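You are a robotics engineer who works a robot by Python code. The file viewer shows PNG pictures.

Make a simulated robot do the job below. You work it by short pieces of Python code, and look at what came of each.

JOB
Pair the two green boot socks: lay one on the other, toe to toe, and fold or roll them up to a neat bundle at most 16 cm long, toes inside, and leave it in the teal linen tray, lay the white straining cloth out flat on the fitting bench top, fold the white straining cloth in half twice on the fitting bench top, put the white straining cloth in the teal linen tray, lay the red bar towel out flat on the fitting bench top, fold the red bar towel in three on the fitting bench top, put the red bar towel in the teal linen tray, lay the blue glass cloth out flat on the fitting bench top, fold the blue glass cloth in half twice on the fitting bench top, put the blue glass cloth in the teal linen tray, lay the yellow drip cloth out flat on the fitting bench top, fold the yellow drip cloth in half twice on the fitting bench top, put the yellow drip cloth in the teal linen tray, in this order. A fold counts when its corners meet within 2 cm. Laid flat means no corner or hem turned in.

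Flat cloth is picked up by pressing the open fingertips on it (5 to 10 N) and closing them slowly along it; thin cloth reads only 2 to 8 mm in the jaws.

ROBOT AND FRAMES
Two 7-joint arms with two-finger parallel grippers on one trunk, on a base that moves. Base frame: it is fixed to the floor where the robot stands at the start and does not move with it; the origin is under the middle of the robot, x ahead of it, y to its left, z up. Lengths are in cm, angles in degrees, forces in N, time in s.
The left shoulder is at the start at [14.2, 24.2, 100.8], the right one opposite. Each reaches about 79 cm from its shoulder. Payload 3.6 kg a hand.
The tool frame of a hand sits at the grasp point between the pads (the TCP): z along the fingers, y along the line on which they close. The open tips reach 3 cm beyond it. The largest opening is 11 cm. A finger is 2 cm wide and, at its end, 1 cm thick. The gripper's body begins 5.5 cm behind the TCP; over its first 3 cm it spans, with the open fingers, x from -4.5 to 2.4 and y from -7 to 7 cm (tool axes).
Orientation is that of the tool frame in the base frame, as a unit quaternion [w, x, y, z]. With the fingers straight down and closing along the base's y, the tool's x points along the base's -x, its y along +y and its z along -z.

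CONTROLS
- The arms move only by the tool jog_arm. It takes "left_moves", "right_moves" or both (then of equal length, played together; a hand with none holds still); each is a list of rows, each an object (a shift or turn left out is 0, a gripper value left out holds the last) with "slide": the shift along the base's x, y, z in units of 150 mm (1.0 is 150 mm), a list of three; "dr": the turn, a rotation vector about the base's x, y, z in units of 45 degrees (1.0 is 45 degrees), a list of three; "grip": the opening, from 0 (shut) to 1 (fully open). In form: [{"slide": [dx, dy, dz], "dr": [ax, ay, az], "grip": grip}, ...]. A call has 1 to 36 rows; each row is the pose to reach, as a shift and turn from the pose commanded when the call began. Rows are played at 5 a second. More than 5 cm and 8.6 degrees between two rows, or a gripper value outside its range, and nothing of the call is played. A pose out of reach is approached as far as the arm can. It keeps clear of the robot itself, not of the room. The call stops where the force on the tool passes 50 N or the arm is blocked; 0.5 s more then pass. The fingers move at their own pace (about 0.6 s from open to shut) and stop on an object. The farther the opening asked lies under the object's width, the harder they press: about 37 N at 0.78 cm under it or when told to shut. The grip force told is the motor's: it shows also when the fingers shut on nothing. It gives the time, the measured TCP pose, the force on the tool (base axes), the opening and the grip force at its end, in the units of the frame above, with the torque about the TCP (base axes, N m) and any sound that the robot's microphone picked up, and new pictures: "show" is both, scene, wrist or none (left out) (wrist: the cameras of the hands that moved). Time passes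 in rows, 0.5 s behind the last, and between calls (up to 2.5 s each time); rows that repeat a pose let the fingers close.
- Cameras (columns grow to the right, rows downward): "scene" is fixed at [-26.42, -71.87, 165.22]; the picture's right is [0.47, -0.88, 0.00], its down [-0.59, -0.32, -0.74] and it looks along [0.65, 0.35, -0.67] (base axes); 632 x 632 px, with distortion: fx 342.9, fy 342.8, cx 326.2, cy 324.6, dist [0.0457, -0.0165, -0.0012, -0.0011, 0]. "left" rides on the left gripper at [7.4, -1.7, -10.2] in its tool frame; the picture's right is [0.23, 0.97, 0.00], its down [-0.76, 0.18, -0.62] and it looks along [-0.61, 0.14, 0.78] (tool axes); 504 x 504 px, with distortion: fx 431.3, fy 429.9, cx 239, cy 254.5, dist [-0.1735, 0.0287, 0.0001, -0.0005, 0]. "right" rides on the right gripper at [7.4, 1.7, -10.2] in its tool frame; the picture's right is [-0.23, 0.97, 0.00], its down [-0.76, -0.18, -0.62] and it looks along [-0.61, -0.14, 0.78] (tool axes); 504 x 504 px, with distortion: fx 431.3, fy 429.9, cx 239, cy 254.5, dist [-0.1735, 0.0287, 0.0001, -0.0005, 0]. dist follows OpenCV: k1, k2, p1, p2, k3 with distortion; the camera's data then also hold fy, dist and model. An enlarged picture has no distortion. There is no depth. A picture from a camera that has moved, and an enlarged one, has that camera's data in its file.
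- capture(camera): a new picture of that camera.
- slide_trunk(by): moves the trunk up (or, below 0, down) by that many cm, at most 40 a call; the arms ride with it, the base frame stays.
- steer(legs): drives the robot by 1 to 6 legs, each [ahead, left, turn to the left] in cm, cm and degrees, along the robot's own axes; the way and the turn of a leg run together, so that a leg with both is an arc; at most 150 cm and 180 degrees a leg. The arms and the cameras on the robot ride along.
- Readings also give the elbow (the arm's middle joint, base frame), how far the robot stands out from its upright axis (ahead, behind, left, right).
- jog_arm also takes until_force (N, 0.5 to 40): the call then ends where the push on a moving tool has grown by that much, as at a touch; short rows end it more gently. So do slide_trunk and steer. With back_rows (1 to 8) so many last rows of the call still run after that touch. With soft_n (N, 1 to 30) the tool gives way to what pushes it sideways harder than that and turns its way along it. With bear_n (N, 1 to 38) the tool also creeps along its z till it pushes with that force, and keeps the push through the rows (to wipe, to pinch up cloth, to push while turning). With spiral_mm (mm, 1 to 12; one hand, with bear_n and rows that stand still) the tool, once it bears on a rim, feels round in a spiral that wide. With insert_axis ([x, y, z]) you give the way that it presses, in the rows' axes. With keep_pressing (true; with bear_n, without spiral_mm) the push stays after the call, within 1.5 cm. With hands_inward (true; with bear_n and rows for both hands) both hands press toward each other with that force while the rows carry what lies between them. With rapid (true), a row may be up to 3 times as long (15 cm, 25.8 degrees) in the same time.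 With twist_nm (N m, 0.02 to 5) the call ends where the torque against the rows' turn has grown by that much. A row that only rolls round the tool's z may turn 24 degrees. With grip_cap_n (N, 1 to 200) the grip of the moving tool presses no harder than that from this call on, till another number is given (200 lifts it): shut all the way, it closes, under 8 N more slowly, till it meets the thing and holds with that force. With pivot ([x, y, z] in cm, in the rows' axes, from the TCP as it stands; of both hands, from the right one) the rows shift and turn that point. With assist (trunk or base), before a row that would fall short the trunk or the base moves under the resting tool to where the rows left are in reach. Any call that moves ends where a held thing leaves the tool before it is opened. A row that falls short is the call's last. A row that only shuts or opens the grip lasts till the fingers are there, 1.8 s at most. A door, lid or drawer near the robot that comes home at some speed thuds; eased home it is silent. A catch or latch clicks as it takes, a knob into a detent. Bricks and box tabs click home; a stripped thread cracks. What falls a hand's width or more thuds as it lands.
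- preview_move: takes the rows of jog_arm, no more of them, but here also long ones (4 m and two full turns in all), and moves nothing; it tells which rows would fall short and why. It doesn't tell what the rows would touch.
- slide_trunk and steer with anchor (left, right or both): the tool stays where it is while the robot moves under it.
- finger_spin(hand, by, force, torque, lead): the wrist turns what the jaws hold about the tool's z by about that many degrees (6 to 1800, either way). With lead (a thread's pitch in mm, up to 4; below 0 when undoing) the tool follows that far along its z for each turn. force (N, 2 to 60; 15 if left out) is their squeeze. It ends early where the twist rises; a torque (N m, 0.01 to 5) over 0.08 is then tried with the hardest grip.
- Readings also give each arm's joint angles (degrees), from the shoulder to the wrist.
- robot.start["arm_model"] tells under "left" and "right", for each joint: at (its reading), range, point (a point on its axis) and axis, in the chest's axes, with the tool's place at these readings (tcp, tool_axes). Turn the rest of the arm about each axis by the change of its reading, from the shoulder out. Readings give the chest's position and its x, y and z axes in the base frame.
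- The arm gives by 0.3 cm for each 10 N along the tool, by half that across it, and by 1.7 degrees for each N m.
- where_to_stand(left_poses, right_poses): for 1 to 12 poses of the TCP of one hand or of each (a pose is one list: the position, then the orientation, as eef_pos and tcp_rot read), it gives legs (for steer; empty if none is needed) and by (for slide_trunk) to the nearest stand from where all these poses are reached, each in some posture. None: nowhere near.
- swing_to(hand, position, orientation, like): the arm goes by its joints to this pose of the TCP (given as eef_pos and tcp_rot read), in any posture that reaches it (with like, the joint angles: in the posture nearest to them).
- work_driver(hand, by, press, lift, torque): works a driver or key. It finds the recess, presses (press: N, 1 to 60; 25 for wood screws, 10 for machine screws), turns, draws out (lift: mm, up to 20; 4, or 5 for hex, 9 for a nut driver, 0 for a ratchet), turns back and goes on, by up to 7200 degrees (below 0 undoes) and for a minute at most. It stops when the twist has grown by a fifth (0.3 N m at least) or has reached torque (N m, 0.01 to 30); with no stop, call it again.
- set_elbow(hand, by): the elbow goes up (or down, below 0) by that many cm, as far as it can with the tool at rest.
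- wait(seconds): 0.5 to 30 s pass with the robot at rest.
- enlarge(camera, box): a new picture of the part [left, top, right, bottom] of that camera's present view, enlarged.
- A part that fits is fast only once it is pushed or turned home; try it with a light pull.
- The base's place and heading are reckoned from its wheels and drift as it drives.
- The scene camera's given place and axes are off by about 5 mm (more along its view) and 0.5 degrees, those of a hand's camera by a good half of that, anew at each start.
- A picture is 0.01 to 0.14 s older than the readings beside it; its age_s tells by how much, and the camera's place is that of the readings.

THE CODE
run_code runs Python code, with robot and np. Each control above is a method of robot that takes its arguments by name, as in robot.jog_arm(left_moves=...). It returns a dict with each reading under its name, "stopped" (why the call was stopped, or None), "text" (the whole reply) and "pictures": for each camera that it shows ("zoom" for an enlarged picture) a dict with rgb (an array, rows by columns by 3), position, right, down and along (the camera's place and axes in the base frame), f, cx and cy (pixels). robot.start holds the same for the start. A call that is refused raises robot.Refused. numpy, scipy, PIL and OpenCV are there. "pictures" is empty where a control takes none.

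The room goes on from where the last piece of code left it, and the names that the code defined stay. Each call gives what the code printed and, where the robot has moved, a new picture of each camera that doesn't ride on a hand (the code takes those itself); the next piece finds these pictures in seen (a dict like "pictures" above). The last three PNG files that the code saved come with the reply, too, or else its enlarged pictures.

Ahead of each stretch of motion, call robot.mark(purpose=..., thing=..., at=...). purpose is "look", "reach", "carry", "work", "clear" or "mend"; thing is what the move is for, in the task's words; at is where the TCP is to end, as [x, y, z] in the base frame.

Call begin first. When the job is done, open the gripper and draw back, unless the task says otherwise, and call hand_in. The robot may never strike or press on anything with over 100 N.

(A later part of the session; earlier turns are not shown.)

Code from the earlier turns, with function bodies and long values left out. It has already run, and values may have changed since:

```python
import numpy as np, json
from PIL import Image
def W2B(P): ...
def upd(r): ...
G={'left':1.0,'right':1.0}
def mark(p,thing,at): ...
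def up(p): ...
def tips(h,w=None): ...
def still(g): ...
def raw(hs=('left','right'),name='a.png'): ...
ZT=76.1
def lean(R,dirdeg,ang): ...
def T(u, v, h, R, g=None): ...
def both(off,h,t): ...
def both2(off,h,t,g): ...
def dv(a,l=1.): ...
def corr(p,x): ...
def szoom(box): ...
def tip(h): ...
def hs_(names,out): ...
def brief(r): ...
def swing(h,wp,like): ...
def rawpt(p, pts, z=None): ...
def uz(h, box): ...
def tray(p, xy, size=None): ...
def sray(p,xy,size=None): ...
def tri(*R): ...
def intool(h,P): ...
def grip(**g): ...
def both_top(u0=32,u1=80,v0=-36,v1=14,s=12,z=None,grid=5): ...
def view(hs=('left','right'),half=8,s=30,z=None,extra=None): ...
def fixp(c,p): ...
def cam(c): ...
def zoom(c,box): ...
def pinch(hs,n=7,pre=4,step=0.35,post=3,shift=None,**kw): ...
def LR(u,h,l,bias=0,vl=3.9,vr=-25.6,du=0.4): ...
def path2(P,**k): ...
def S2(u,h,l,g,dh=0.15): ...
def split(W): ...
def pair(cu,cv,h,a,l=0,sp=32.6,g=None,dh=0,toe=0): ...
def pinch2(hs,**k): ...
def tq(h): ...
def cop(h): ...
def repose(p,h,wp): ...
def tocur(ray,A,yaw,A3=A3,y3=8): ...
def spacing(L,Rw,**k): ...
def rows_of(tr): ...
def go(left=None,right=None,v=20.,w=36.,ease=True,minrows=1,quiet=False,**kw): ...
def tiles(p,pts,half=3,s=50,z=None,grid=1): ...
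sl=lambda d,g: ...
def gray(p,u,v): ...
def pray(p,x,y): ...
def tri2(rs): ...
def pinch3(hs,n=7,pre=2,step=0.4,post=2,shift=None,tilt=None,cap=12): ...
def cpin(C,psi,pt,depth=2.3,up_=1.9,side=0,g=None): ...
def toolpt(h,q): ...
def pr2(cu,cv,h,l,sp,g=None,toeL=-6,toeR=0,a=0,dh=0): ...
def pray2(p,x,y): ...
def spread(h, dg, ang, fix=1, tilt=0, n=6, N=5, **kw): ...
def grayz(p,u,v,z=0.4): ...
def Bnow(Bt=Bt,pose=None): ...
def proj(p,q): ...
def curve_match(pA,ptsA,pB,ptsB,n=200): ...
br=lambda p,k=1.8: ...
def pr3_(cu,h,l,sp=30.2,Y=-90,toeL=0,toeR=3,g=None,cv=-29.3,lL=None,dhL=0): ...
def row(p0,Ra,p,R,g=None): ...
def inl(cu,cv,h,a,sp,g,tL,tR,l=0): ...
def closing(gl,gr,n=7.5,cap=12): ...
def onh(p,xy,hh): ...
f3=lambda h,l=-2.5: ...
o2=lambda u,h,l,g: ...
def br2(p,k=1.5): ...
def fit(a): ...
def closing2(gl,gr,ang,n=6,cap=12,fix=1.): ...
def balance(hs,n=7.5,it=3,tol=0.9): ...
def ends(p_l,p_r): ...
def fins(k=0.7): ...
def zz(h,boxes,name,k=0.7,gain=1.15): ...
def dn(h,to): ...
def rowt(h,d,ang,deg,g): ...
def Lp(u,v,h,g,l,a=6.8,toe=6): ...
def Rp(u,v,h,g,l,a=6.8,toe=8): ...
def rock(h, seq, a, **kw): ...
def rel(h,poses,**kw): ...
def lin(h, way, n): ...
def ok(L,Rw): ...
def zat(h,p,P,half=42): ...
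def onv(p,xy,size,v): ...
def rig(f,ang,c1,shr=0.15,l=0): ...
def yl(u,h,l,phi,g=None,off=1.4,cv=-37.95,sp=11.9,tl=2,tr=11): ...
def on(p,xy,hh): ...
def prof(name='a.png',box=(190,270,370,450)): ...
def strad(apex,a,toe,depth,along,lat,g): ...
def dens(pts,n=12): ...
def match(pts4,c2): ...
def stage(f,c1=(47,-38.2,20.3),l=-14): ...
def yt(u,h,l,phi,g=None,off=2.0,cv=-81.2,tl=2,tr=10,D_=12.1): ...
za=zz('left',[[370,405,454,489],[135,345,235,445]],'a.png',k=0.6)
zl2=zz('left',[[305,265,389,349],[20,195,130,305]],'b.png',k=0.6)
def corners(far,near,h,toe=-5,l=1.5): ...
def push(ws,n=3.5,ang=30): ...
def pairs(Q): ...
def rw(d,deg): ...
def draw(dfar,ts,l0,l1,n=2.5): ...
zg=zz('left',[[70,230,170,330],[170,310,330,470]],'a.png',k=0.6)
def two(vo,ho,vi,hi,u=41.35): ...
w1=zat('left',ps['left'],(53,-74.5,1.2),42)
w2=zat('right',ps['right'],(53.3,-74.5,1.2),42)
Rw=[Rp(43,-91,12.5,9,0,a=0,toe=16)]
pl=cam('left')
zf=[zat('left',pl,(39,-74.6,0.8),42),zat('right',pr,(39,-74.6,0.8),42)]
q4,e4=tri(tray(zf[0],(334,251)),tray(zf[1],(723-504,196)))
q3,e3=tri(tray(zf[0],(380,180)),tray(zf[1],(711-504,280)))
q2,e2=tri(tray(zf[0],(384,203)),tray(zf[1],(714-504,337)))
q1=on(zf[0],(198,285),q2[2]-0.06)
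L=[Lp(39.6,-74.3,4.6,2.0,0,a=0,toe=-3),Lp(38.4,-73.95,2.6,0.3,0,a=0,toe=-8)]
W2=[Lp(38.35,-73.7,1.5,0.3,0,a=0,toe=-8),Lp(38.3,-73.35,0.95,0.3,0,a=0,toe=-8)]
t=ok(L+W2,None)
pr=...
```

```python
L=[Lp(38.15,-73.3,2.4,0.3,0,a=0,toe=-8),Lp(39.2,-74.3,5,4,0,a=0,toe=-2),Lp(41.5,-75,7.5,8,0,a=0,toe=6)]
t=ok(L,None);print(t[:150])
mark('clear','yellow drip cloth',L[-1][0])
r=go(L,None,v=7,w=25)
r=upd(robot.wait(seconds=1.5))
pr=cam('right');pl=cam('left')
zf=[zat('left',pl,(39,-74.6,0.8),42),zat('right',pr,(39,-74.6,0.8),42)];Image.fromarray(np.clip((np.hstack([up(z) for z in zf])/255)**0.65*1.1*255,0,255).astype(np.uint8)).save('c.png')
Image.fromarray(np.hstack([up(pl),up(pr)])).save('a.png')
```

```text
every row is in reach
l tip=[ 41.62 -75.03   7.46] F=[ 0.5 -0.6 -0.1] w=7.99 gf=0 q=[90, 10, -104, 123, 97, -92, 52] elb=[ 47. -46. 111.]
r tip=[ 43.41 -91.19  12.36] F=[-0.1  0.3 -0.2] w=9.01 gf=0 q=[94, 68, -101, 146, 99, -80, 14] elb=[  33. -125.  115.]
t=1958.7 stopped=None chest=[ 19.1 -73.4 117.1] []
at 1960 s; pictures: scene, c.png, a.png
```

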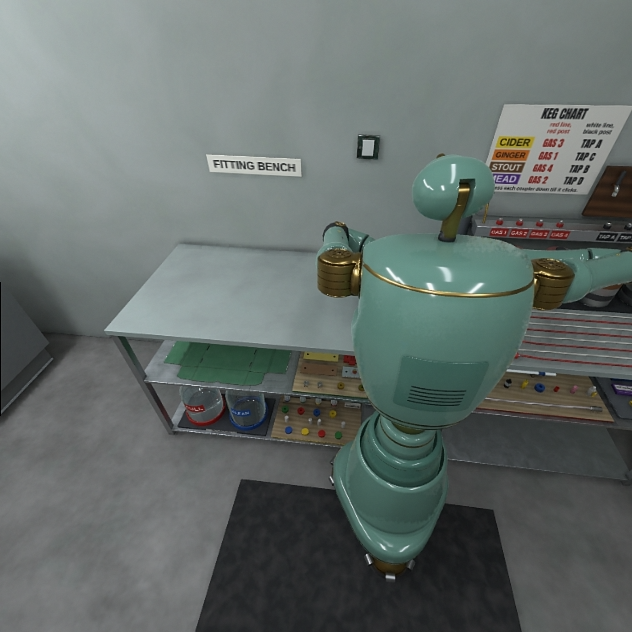

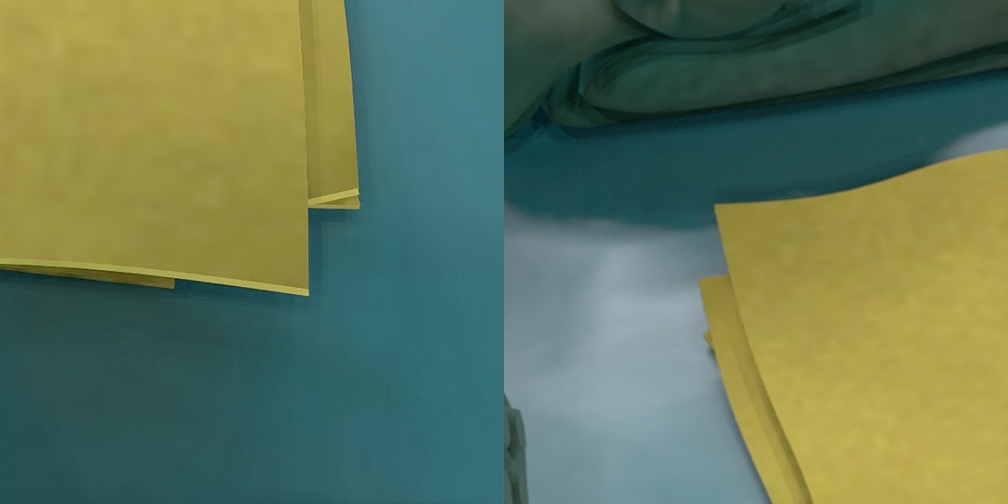

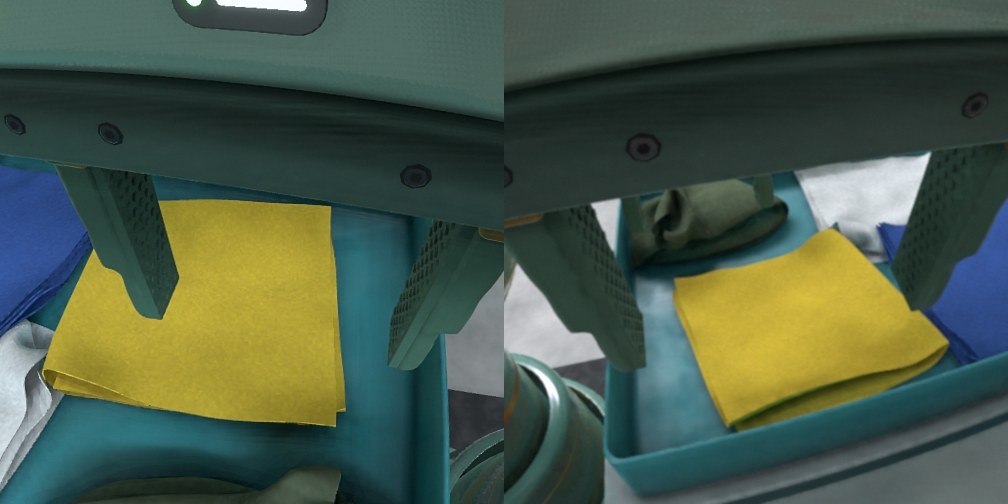

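```python
q4,e4=tri(tray(zf[0],(308,292)),tray(zf[1],(715-504,205)));q3,e3=tri(tray(zf[0],(358,192)),tray(zf[1],(699-504,280)));q2,e2=tri(tray(zf[0],(360,207)),tray(zf[1],(703-504,335)))
q1=on(zf[0],(175,287),q2[2]-0.06)
print(q1,q2.round(2),q3.round(2),q4.round(2),e2,e3,e4);pairs([q1,q2,q3,q4]);print()
w3=zat('left',pl,(40.5,-88.3,0.8),42);w4=zat('right',pr,(40.5,-88.3,0.8),42)
Image.fromarray(np.clip((np.hstack([up(w3),up(w4)])/255)**0.65*1.1*255,0,255).astype(np.uint8)).save('b.png')
```

```text
[ 39.52 -74.38   0.2 ] [ 38.04 -75.41   0.26] [ 38.16 -75.18   1.02] [ 38.51 -74.11   1.38] [0.04, 0.04] [0.04, 0.04] [0.04, 0.04]
F1-F2 1.81 (flat 1.81); F1-F3 1.78 (flat 1.58); F2-F3 0.81 (flat 0.26); F1-F4 1.58 (flat 1.05); F2-F4 1.79 (flat 1.39); F3-F4 1.19 (flat 1.13);
at 1960 s; pictures: b.png
```

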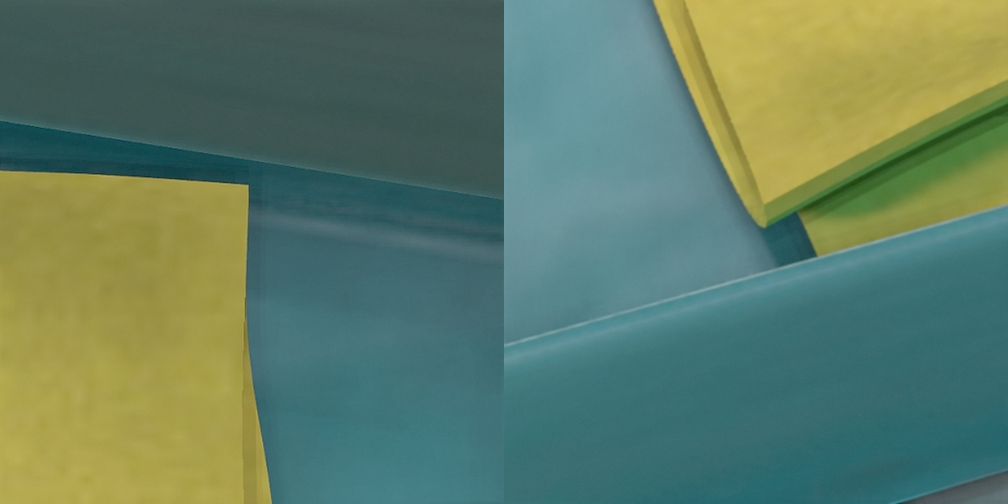

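```python
print('top right end',tri(tray(w3,(248,184)),tray(w4,(762-504,208))),'bottom hem at',on(w4,(817-504,256),0.45))
L=[Lp(48,-71,17,11,0,a=0,toe=6),Lp(58,-64,25,11,0,a=0,toe=0)]
Rw=[Rp(49,-88,19,11,0,a=0,toe=12),Rp(58,-83,25,11,0,a=0,toe=2)]
t=ok(L,Rw);print(t[:300])
if 'every' in t:
    mark('clear','teal linen tray',(L[-1][0]+Rw[-1][0])/2)
    r=go(L,Rw,v=15,w=30)
    ps=both_top(30,92,-96,-50,s=11,grid=5,z=ZT+0.7)
```

```text
top right end (array([ 40.64, -88.43,   1.77]), [0.07, 0.07]) bottom hem at [ 40.99 -88.31   0.45]
every row is in reach
l tip=[ 58.15 -64.14  24.94] F=[0.1 0.7 0.6] w=10.96 gf=0 q=[114, 27, -94, 106, 136, -109, 21] elb=[ 45. -37. 124.]
r tip=[ 57.21 -82.79  25.06] F=[ 0.7 -0.5 -0.3] w=11.01 gf=0 q=[118, 33, -98, 112, 135, -101, 20] elb=[  45. -111.  125.]
t=1963.1 stopped=None chest=[ 19.1 -73.4 117.1] []
at 1963 s; pictures: scene, t2.png, a.png, b.png
```

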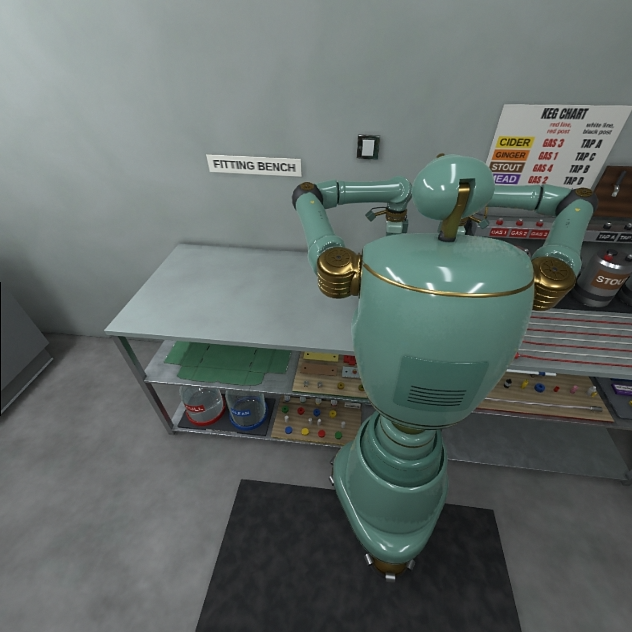

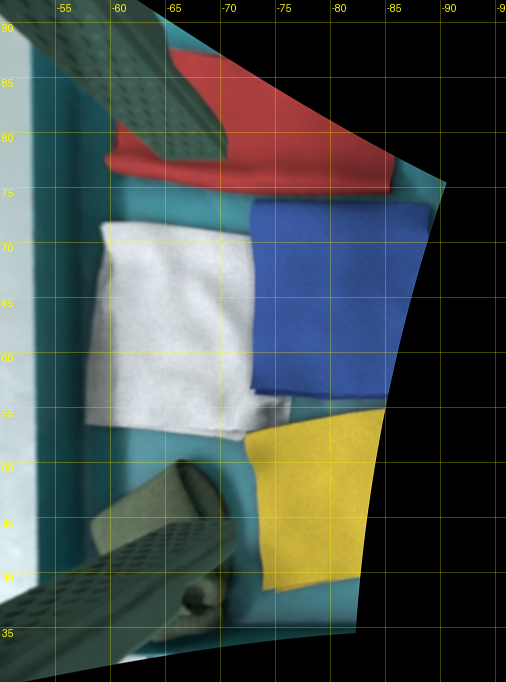

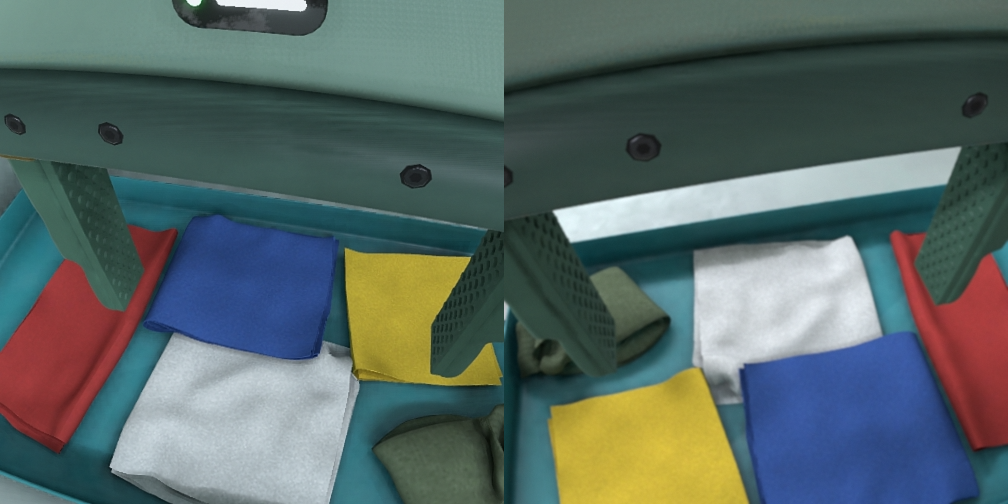

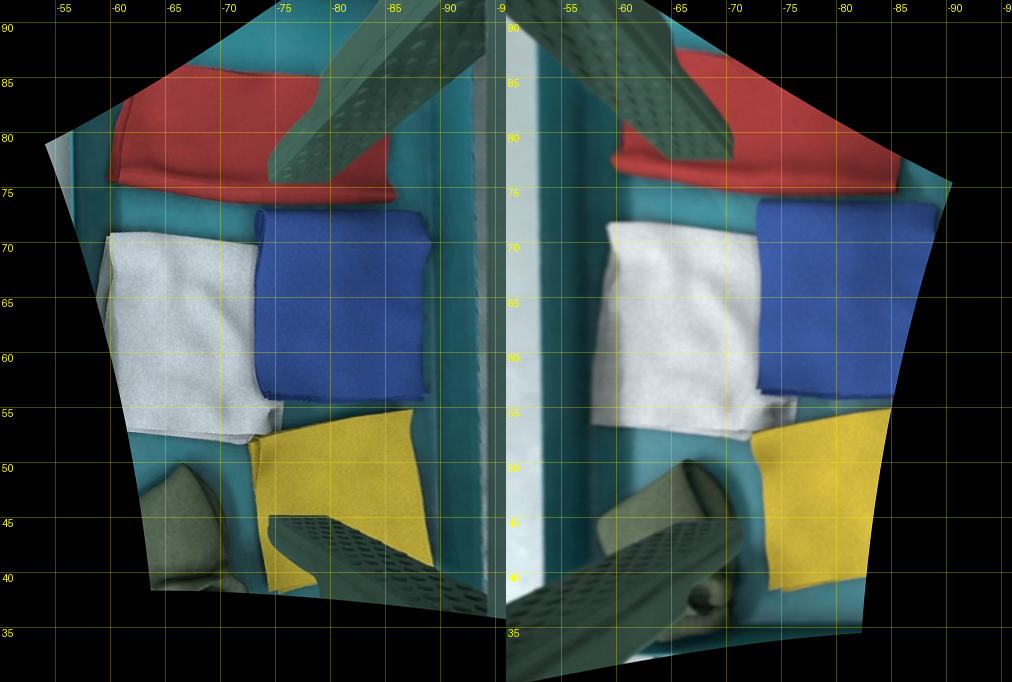

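```python
print('white top corner',tri(tray(w1,(290,250)),tray(w2,(802-504,262))))
print('top edge pts',[on(w1,xy,1.5) for xy in[(170,250),(268,250),(265,282),(215,338),(165,430)]])
print('second layer hem',[on(w1,xy,0.8) for xy in[(290,490),(255,440),(217,385),(215,345),(240,335)]])
print('bottom hem',[on(w1,xy,0.38) for xy in[(345,500),(366,463)]],'bottom side',[on(w1,xy,0.38) for xy in[(130,112),(290,164)]])
print('hem apex',tri(tray(w1,(222,328)),tray(w2,(697-504,106))))
pl=cam('left');pr=cam('right')
a=zat('left',pl,(53.3,-74.5,1.2),42);b=zat('right',pr,(53.3,-74.5,1.2),42)
Image.fromarray(np.clip((np.hstack([up(a),up(b)])/255)**1.0*1.15*255,0,255).astype(np.uint8)).save('a.png')
```

```text
white top corner (array([ 53.42, -74.77,   0.97]), [0.49, 0.49])
top edge pts [array([ 53.73, -74.12,   1.5 ]), array([ 52.85, -74.34,   1.5 ]), array([ 52.73, -74.03,   1.5 ]), array([ 52.91, -73.4 ,   1.5 ]), array([ 52.92, -72.48,   1.5 ])]
second layer hem [array([ 51.88, -72.53,   0.8 ]), array([ 52.39, -72.89,   0.8 ]), array([ 52.98, -73.3 ,   0.8 ]), array([ 53.19, -73.67,   0.8 ]), array([ 53.01, -73.82,   0.8 ])]
bottom hem [array([ 51.51, -72.74,   0.38]), array([ 51.48, -73.11,   0.38])] bottom side [array([ 55.46, -76.07,   0.38]), array([ 53.58, -75.9 ,   0.38])]
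hem apex (array([ 52.62, -72.91,   2.83]), [0.29, 0.29])
at 1963 s; pictures: a.png
```

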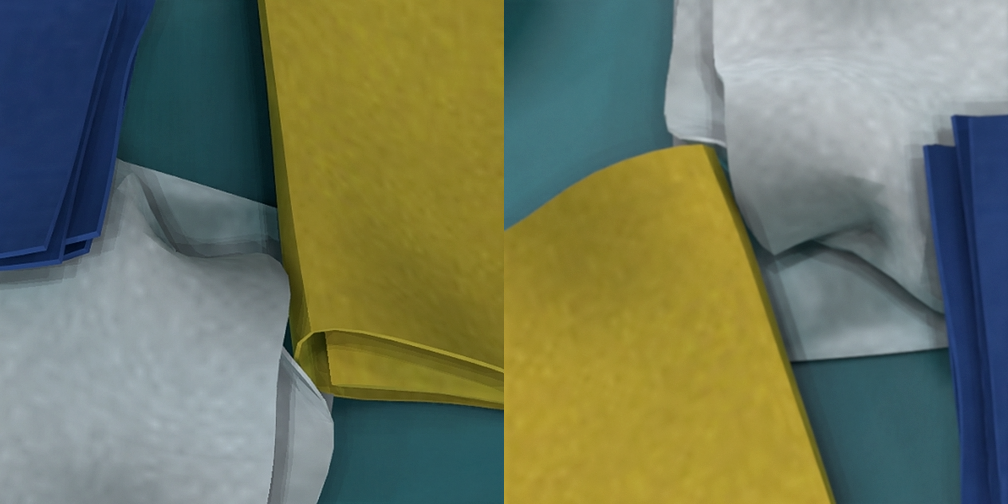

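```python
print('now',tri(tray(a,(268,252)),tray(b,(773-504,254))))
print('then',tri(tray(za[1],(738-504,235)),tray(zl2[1],(745-504,222))),[on(za[1],(738-504,235),hh) for hh in(0.8,1.3,1.8)])
print('poking',[on(zg[0],(175,157),hh) for hh in(1.5,2.0,2.5)])
print('second hem',tri(tray(a,(284,345)),tray(b,(725-504,146))))
print('bottom side now',[on(b,(x-504,y),0.38) for x,y in[(790,361),(948,349)]],[on(a,xy,0.38) for xy in[(118,158),(276,208)]])
a2=zat('left',pl,(53.0,-74.3,1.2),22);b2=zat('right',pr,(53.0,-74.5,1.2),22)
Image.fromarray(np.clip((np.hstack([up(a2),up(b2)])/255)**1.0*1.2*255,0,255).astype(np.uint8)).save('a.png')
Image.fromarray(np.clip((np.hstack([up(za[1]),up(zg[0])])/255)**1.0*1.2*255,0,255).astype(np.uint8)).save('b.png')
```

```text
now (array([ 53.21, -74.56,   1.11]), [0.2, 0.2])
then (array([ 53.14, -74.41,   1.37]), [0.05, 0.05]) [array([ 53.33, -74.7 ,   0.8 ]), array([ 53.16, -74.49,   1.3 ]), array([ 53.  , -74.27,   1.8 ])]
poking [array([ 52.68, -73.8 ,   1.5 ]), array([ 52.28, -73.64,   2.  ]), array([ 51.89, -73.47,   2.5 ])]
second hem (array([ 52.77, -72.84,   1.62]), [0.12, 0.12])
bottom side now [array([ 53.43, -76.05,   0.38]), array([ 55.89, -76.37,   0.38])] [array([ 55.56, -76.03,   0.38]), array([ 52.88, -75.72,   0.38])]
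at 1963 s; pictures: a.png, b.png
```

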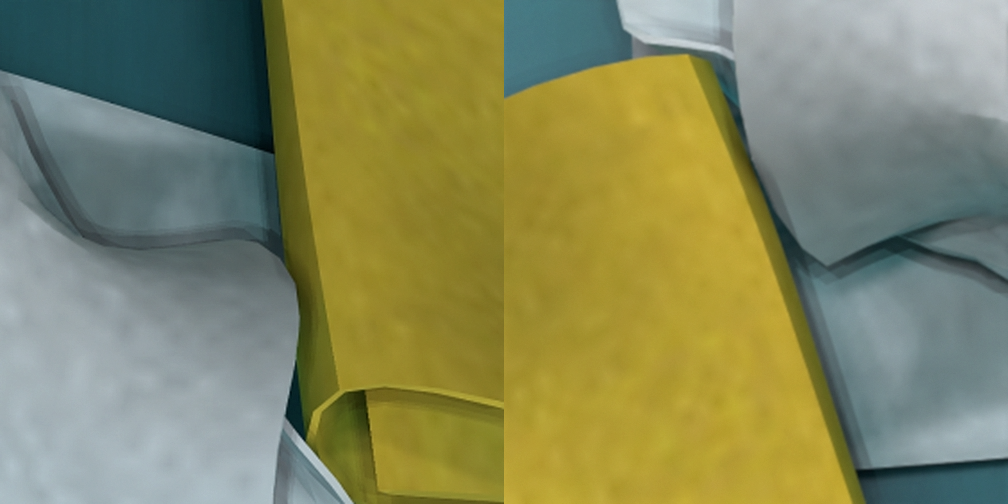

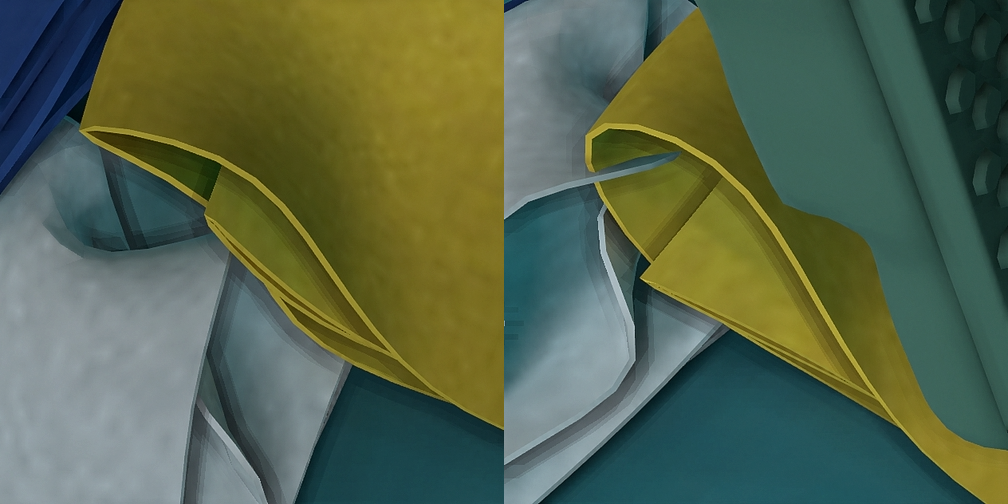

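```python
zz('left',[[95,424,175,504],[280,400,384,504]],'a.png',k=1.0,gain=1.2)
zz('right',[[165,225,249,309],[305,215,389,299]],'b.png',k=1.0,gain=1.2)
zz('left',[[135,305,219,389]],'c.png',k=0.8,gain=1.2);
```

```text
at 1963 s; pictures: a.png, b.png, c.png
```

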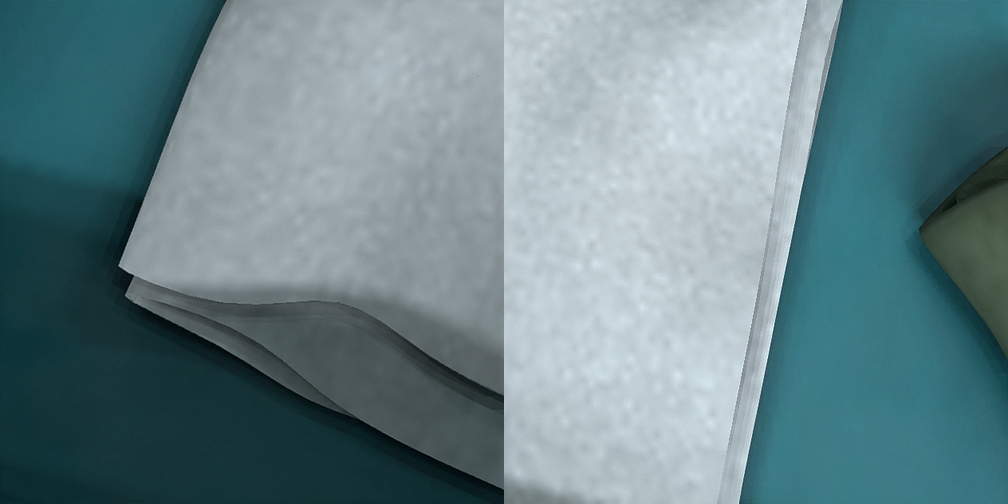

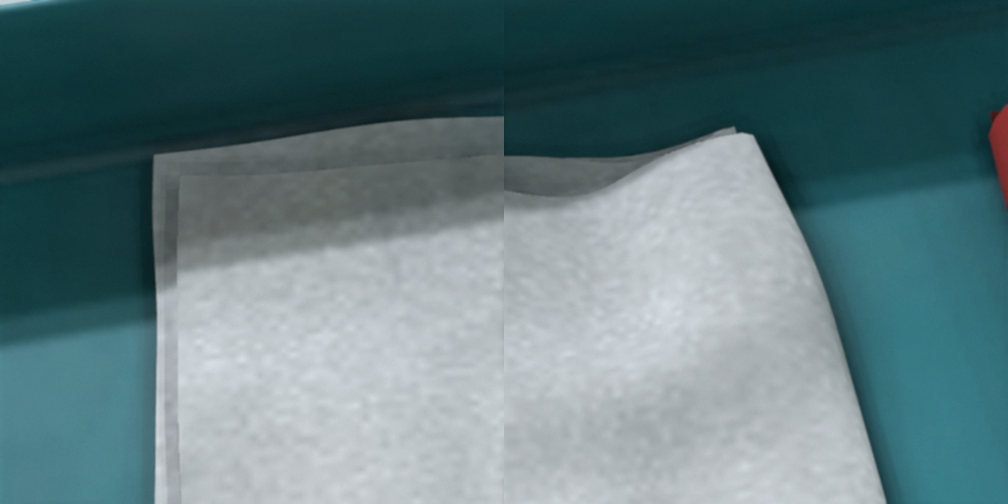

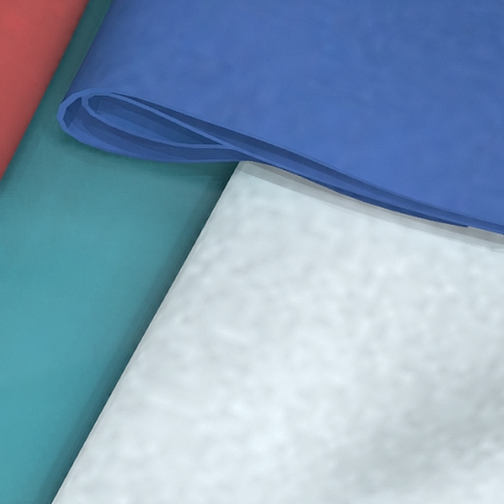

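```python
L=[Lp(56,-69,13,6,0,a=0,toe=3),Lp(54.3,-72.3,5.0,4.5,0,a=0,toe=3)]
Rw=[Rp(56,-88,18,10,0,a=0,toe=10),Rp(55,-90,10.5,9,0,a=0,toe=17)]
t=ok(L,Rw);print(t[:300])
if 'every' in t:
    mark('mend','white straining cloth',L[-1][0])
    r=go(L,Rw,v=14,w=30)
    pl=cam('left');pr=cam('right')
    a3=zat('left',pl,(53.3,-74.0,1.2),70);b3=zat('right',pr,(53.3,-74.0,1.2),42)
    Image.fromarray(np.clip((np.hstack([up(a3),up(b3)])/255)**1.0*1.2*255,0,255).astype(np.uint8)).save('a.png')
    Image.fromarray(np.hstack([up(pl),up(pr)])).save('b.png')
```

```text
every row is in reach
l tip=[ 54.03 -72.28   5.02] F=[0.3 1.2 0.2] w=4.52 gf=0 q=[87, 15, -99, 102, 102, -93, 25] elb=[ 47. -43. 109.]
r tip=[ 55.45 -90.04  10.58] F=[-0.8  0.1  0.2] w=8.97 gf=0 q=[90, 57, -94, 120, 107, -78, -3] elb=[  38. -121.  113.]
t=1966.5 stopped=None chest=[ 19.1 -73.4 117.1] []
at 1966 s; pictures: scene, a.png, b.png
```

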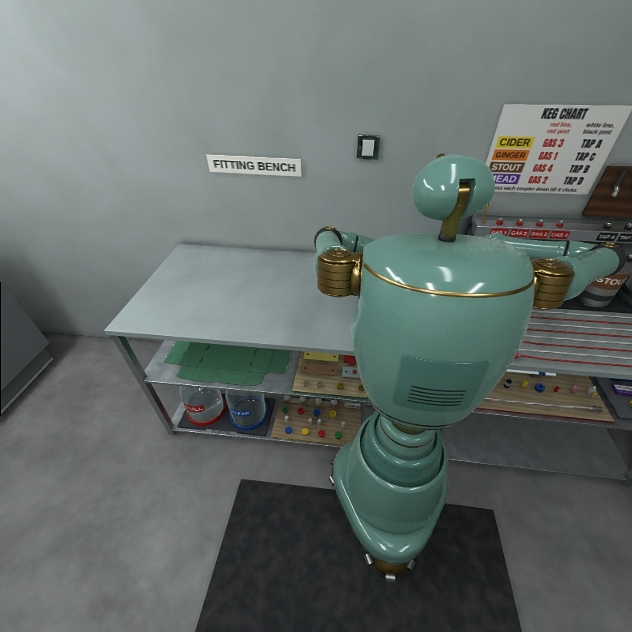

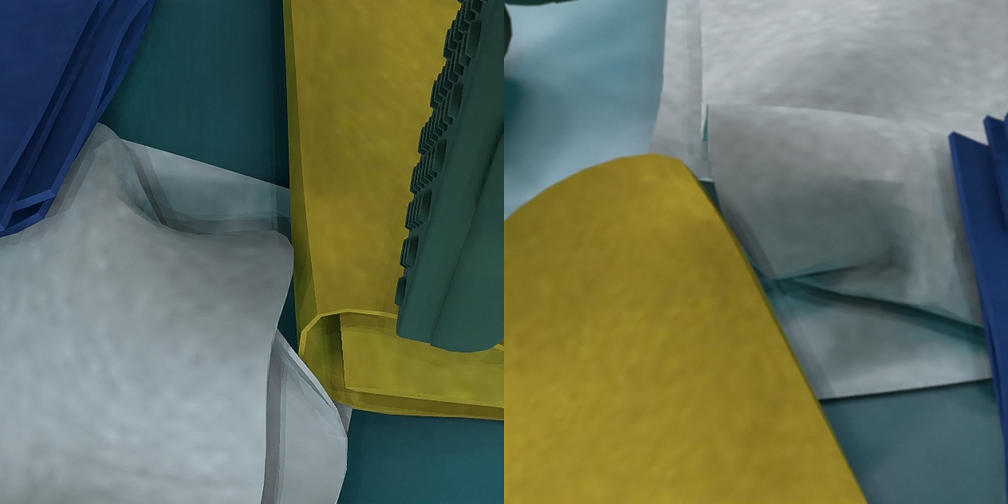

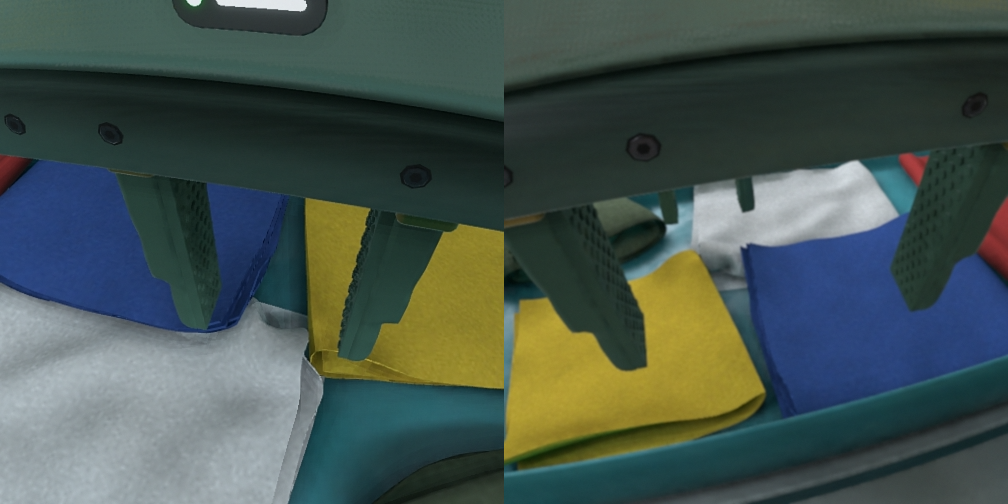

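```python
print('tip',tri(tray(b,(269,254)),tray(b3,(271,280))),[on(b3,(271,280),hh) for hh in(0.5,0.8,1.1)])
print('side edge',[on(b3,(x-504,y),0.38) for x,y in[(820,399),(990,379)]],[on(a3,xy,0.38) for xy in[(112,136),(288,188)]],'hem',on(a3,(350,410),0.38))
print('crest',tri(tray(b3,(708-504,104)),tray(a3,(276,320))),tri(tray(b3,(708-504,104)),tray(a3,(290,275))))
print('hem pts',[tri(tray(b3,(x-504,y)),tray(a3,q)) for (x,y),q in[((709,160),(290,245)),((709,160),(292,262))]])
```

```text
tip (array([ 53.41, -74.66,   1.29]), [0.01, 0.01]) [array([ 53.41, -73.6 ,   0.5 ]), array([ 53.41, -74.  ,   0.8 ]), array([ 53.41, -74.41,   1.1 ])]
side edge [array([ 53.69, -76.08,   0.38]), array([ 55.83, -76.34,   0.38])] [array([ 55.56, -75.82,   0.38]), array([ 52.99, -75.55,   0.38])] hem [ 51.72 -72.54   0.38]
crest (array([ 52.89, -72.33,   2.61]), [0.07, 0.07]) (array([ 52.86, -72.77,   2.89]), [0.11, 0.11])
hem pts [(array([ 52.83, -73.41,   2.46]), [0.02, 0.02]), (array([ 52.8 , -73.26,   2.35]), [0.05, 0.05])]
at 1966 s; pictures: none, as the robot has not moved
```

```python
L=[Lp(53.95,-71.8,3.4,0.3,0,a=0,toe=0)]
W2=[Lp(53.95,-71.95,1.9,0.3,0,a=0,toe=0),Lp(53.95,-72.1,1.3,0.3,0,a=0,toe=0)]
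t=ok(L+W2,None);print(t[:150])
if 'every' in t:
    r=go(L,None,v=4,w=25,minrows=4,quiet=True)
    r=upd(robot.jog_arm(left_moves=rel('left',lin('left',W2,[4,2]))))
    r=upd(robot.jog_arm(left_moves=[still(G['left'])]*10,bear_n=3));brief(r)
    pl=cam('left');pr=cam('right')
    a4=zat('left',pl,(53.3,-73.5,1.0),90);b4=zat('right',pr,(53.3,-74.0,1.2),42)
    Image.fromarray(np.clip((np.hstack([up(a4),up(b4)])/255)**1.0*1.2*255,0,255).astype(np.uint8)).save('a.png')
```

```text
every row is in reach
l tip=[ 53.92 -72.06   0.71] F=[-0.1  0.2  3. ] w=0.25 gf=0 q=[83, 13, -102, 97, 97, -92, 24] elb=[ 46. -44. 107.]
r tip=[ 55.43 -90.06  10.59] F=[-0.4  0.1  0.6] w=8.97 gf=0 q=[90, 57, -94, 120, 107, -78, -4] elb=[  38. -122.  113.]
t=1971.2 stopped=None chest=[ 19.1 -73.4 117.1] ['left_mean force: [-0.05, 0.07, 1.45]', 'right_mean force: [-0.01, -0.25, -0.16]']
at 1971 s; pictures: scene, a.png
```

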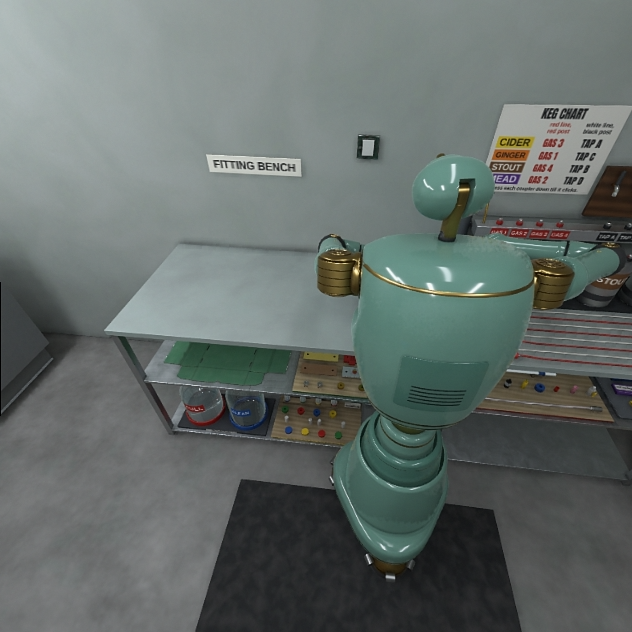

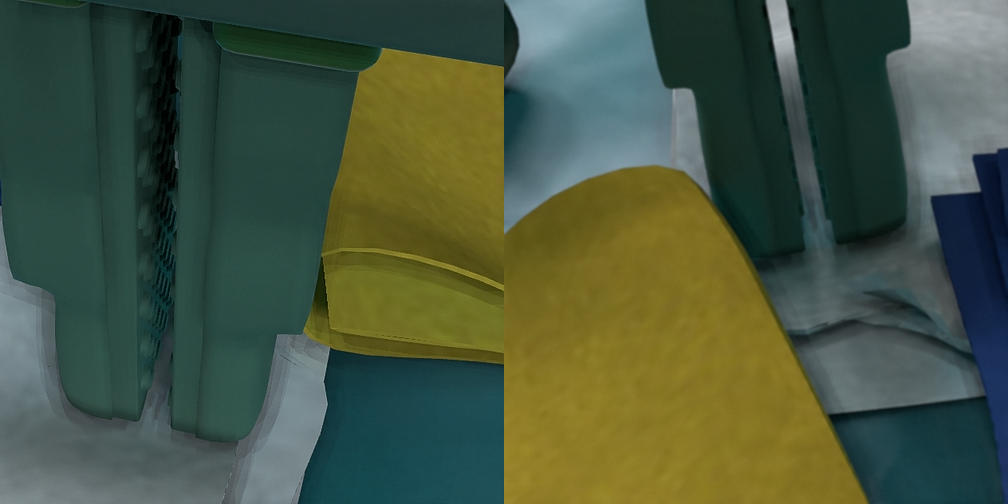

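```python
print(on(b4,(790-504,335),0.75),on(b4,(830-504,413),0.38))
r=upd(robot.wait(seconds=3))
L=[Lp(53.92,-72.05,3.0,0.3,0,a=0,toe=0),Lp(54.2,-72.3,6.0,6,0,a=0,toe=3)]
mark('clear','white straining cloth',L[-1][0])
r=go(L,None,v=6,w=25)
r=upd(robot.wait(seconds=1))
pl=cam('left');pr=cam('right')
a5=zat('left',pl,(53.3,-74.0,1.2),70);b5=zat('right',pr,(53.3,-74.0,1.2),42)
Image.fromarray(np.clip((np.hstack([up(a5),up(b5)])/255)**1.0*1.2*255,0,255).astype(np.uint8)).save('a.png')
Image.fromarray(np.hstack([up(pl),up(pr)])).save('b.png')
```

```text
[ 53.42 -75.14   0.75] [ 53.73 -76.39   0.38]
l tip=[ 54.25 -72.14   5.99] F=[ 0.2  0.1 -0.8] w=5.97 gf=0 q=[88, 16, -99, 103, 103, -93, 25] elb=[ 47. -43. 110.]
r tip=[ 55.44 -90.06  10.59] F=[ 0.1  0.3 -0.2] w=8.97 gf=0 q=[90, 57, -94, 120, 107, -78, -4] elb=[  38. -122.  113.]
t=1975.9 stopped=None chest=[ 19.1 -73.4 117.1] []
at 1977 s; pictures: scene, a.png, b.png
```

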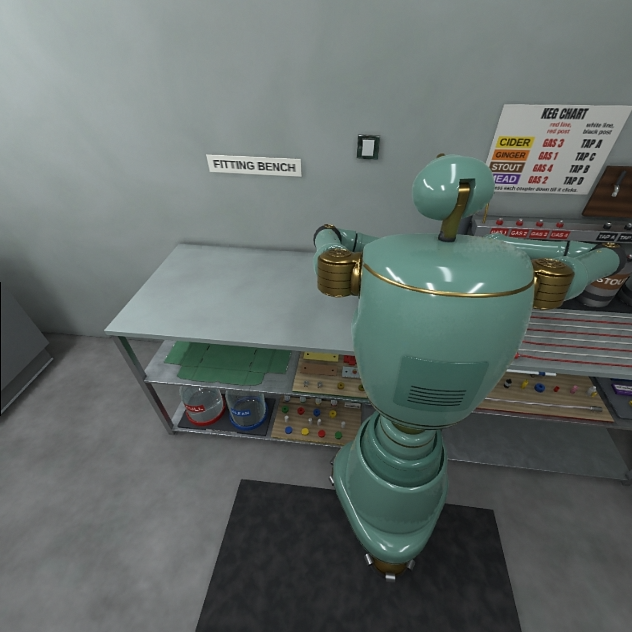

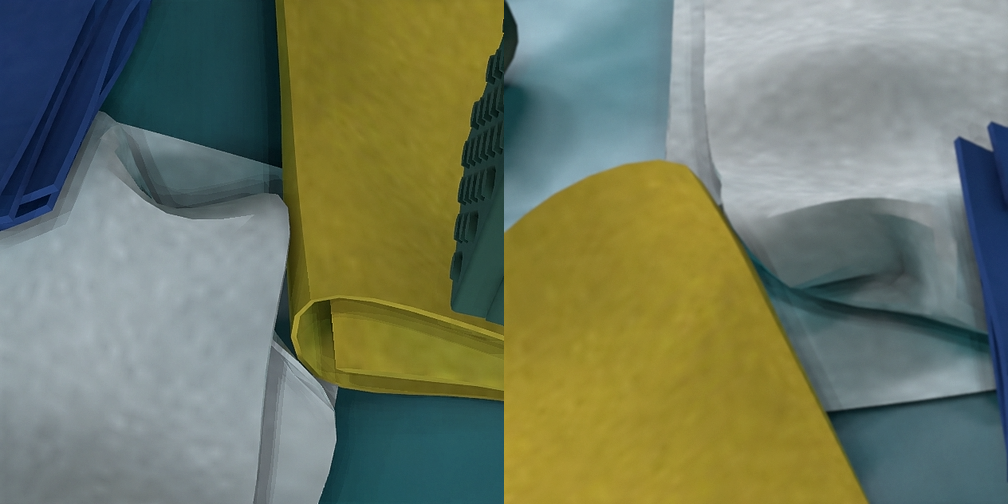

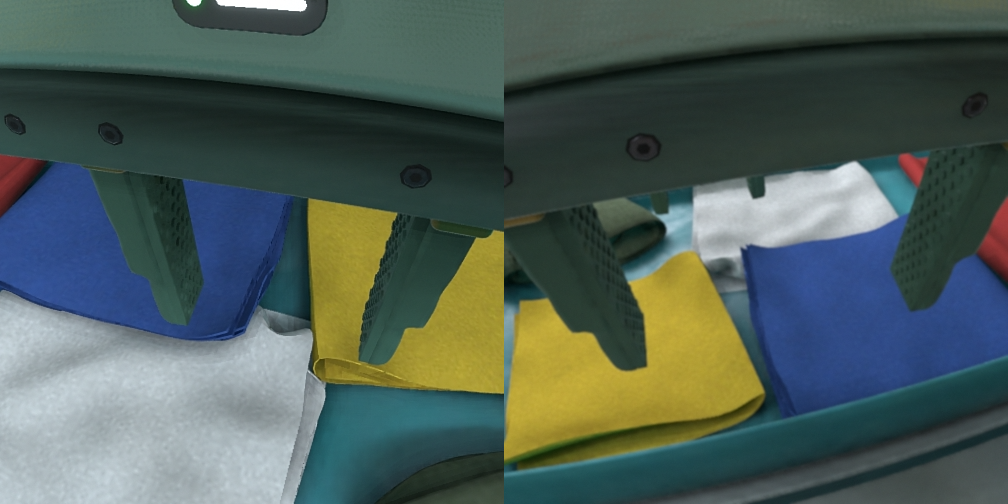

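```python
tp,e=tri(tray(a5,(274,194)),tray(b5,(786-504,287)));print('tip',tp.round(2),e,[on(b5,(786-504,287),hh) for hh in(0.8,1.1,1.4)])
sR=[on(b5,(x-504,y),0.38) for x,y in[(828,411),(995,390)]];sL=[on(a5,xy,0.38) for xy in[(118,123),(281,168)]];print(sR,sL,'hem',on(a5,(337,385),0.38))
print('edge in 3D',tri(tray(a5,(200,146)),tray(b5,(880-504,405))))
```

```text
tip [ 53.3  -74.86   1.23] [0.19, 0.19] [array([ 53.49, -74.28,   0.8 ]), array([ 53.49, -74.68,   1.1 ]), array([ 53.49, -75.09,   1.4 ])]
[array([ 53.72, -76.44,   0.38]), array([ 55.81, -76.66,   0.38])] [array([ 55.55, -76.05,   0.38]), array([ 53.08, -75.84,   0.38])] hem [ 51.87 -72.76   0.38]
edge in 3D (array([ 54.35, -76.14,   0.07]), [0.03, 0.03])
at 1977 s; pictures: none, as the robot has not moved
```

```python
L=[Lp(54.2,-73.0,3.4,0.05,0,a=0,toe=0)]
W2=[Lp(54.2,-73.45,2.0,0.05,0,a=0,toe=0),Lp(54.15,-74.1,1.35,0.05,0,a=0,toe=0),Lp(54.1,-74.45,1.1,0.05,0,a=0,toe=0)]
t=ok(L+W2,None);print(t[:150])
if 'every' in t:
    mark('mend','white straining cloth',W2[-1][0])
    r=go(L,None,v=4,w=25,minrows=5,quiet=True)
    r=upd(robot.jog_arm(left_moves=rel('left',lin('left',W2,[3,3,2]))))
    r=upd(robot.jog_arm(left_moves=[still(G['left'])]*16,bear_n=4));brief(r)
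    pl=cam('left');pr=cam('right')
    a4=zat('left',pl,(53.3,-73.5,1.0),90);b4=zat('right',pr,(53.3,-74.0,1.2),42)
    Image.fromarray(np.clip((np.hstack([up(a4),up(b4)])/255)**1.0*1.2*255,0,255).astype(np.uint8)).save('b.png')
    L=[Lp(54.1,-74.45,3.2,0.05,0,a=0,toe=0),Lp(54.2,-73.2,6.0,6,0,a=0,toe=3)]
    mark('clear','white straining cloth',L[-1][0])
    r=go(L,None,v=6,w=25)
    r=upd(robot.wait(seconds=1))
    pl=cam('left');pr=cam('right')
    a5=zat('left',pl,(53.3,-74.5,1.0),60);b5=zat('right',pr,(53.3,-74.5,1.0),42)
    Image.fromarray(np.clip((np.hstack([up(a5),up(b5)])/255)**1.0*1.2*255,0,255).astype(np.uint8)).save('a.png')
```

```text
every row is in reach
l tip=[ 54.22 -74.49   0.72] F=[ 1.  -0.8  3.6] w=0.00 gf=29 q=[83, 8, -102, 92, 98, -92, 24] elb=[ 46. -47. 107.]
r tip=[ 55.42 -90.07  10.59] F=[ 1.2 -0.4  0.4] w=8.97 gf=0 q=[90, 57, -94, 120, 107, -78, -4] elb=[  38. -122.  113.]
t=1983.4 stopped=None chest=[ 19.1 -73.4 117.1] ['left_mean force: [0.3, -0.03, 2.84]', 'right_mean force: [0.02, -0.04, 0.01]']
l tip=[ 54.18 -73.32   5.79] F=[ 0.2 -0.5  0. ] w=5.94 gf=0 q=[88, 14, -99, 101, 103, -93, 26] elb=[ 47. -44. 110.]
r tip=[ 55.44 -90.08  10.58] F=[ 0.5 -0.1  0.9] w=8.97 gf=0 q=[90, 57, -94, 120, 107, -78, -4] elb=[  38. -122.  113.]
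t=1985.0 stopped=None chest=[ 19.1 -73.4 117.1] []
at 1986 s; pictures: scene, b.png, a.png
```

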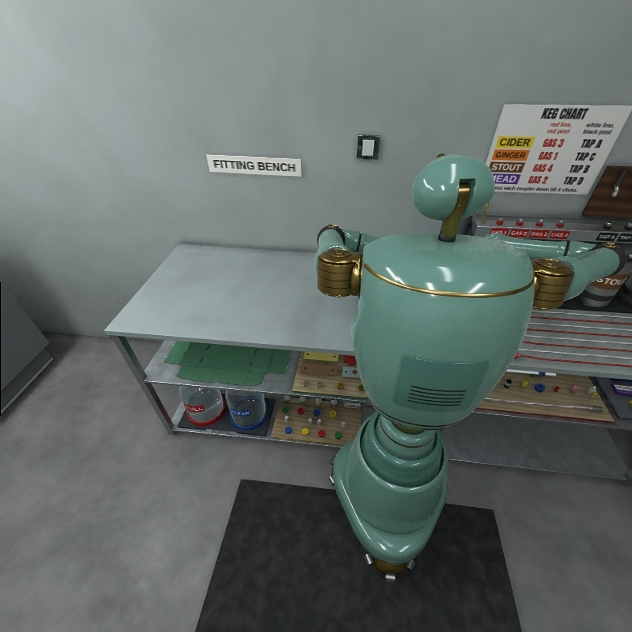

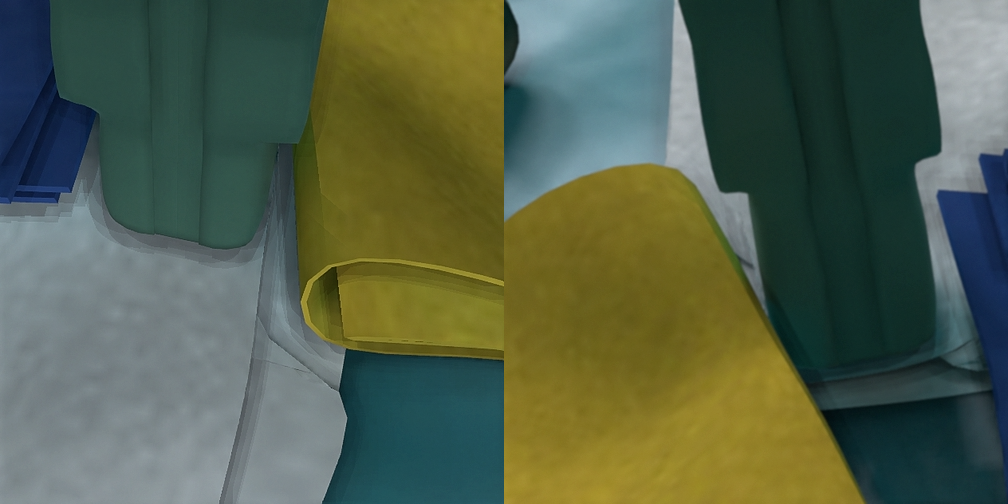

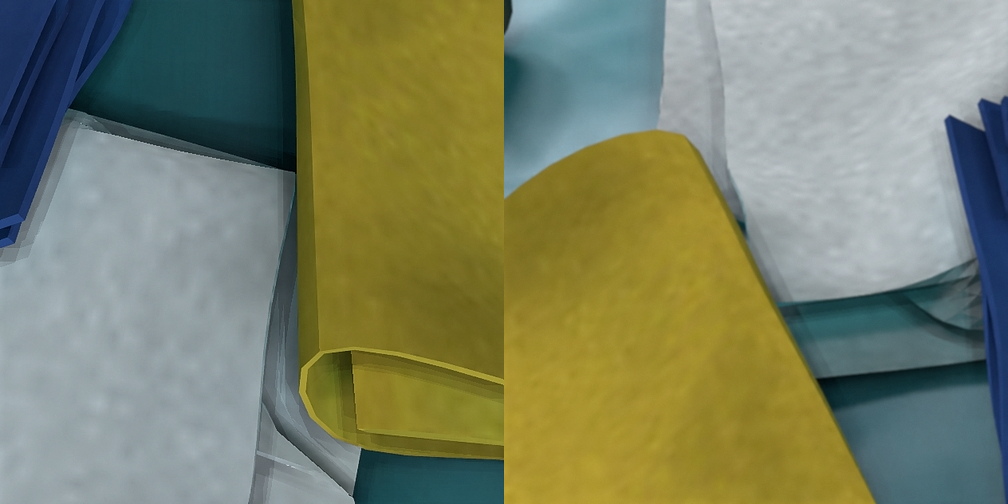

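```python
try:
    print(tri(tray(a5,(295,172)),tray(b5,(274,303))))
except Exception as e:
    print('err',e)
L=[Lp(55,-69,15,11,0,a=0,toe=3),Lp(54,-64,25,11,0,a=0,toe=0)]
Rw=[Rp(55,-88,18,11,0,a=0,toe=12),Rp(54,-84,25,11,0,a=0,toe=2)]
print(ok(L,Rw))
import inspect
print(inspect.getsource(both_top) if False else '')
```

```text
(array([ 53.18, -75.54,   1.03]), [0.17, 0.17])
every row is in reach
at 1986 s; pictures: scene
```

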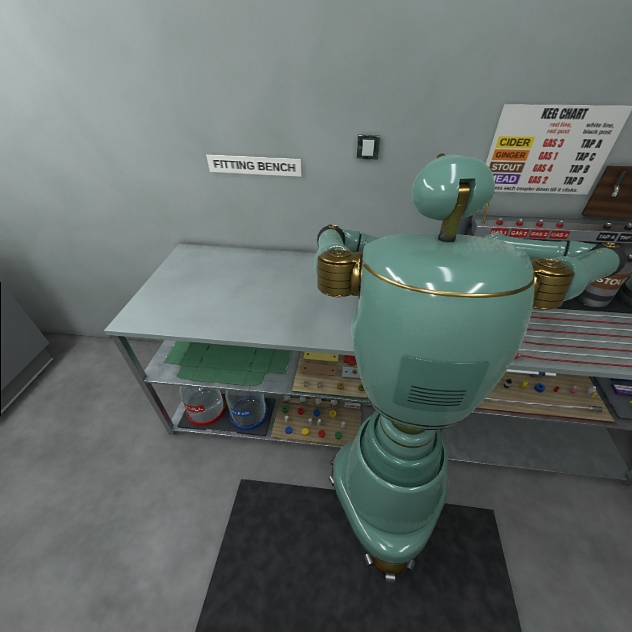

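```python
mark('clear','white straining cloth',(54,-64,25))
r=go(L,Rw,v=15,w=30)
try:
    print(brief(r))
except Exception as e:
    print(e)
both_top(30,92,-96,-50,s=11,grid=5,z=ZT+0.7)
```

```text
l tip=[ 53.86 -64.06  25.12] F=[ 0.1 -0.8  0.6] w=10.96 gf=0 q=[115, 29, -93, 115, 137, -107, 28] elb=[ 44. -36. 124.]
r tip=[ 53.94 -84.1   24.74] F=[-0.3 -0.5 -0.1] w=10.86 gf=0 q=[119, 37, -98, 120, 135, -100, 25] elb=[  44. -113.  125.]
t=1988.9 stopped=None chest=[ 19.2 -73.4 117.3] []
l tip=[ 53.86 -64.06  25.12] F=[ 0.1 -0.8  0.6] w=10.96 gf=0 q=[115, 29, -93, 115, 137, -107, 28] elb=[ 44. -36. 124.]
r tip=[ 53.94 -84.1   24.74] F=[-0.3 -0.5 -0.1] w=10.86 gf=0 q=[119, 37, -98, 120, 135, -100, 25] elb=[  44. -113.  125.]
t=1988.9 stopped=None chest=[ 19.2 -73.4 117.3] []
None
at 1989 s; pictures: scene, t2.png, a.png, b.png
```

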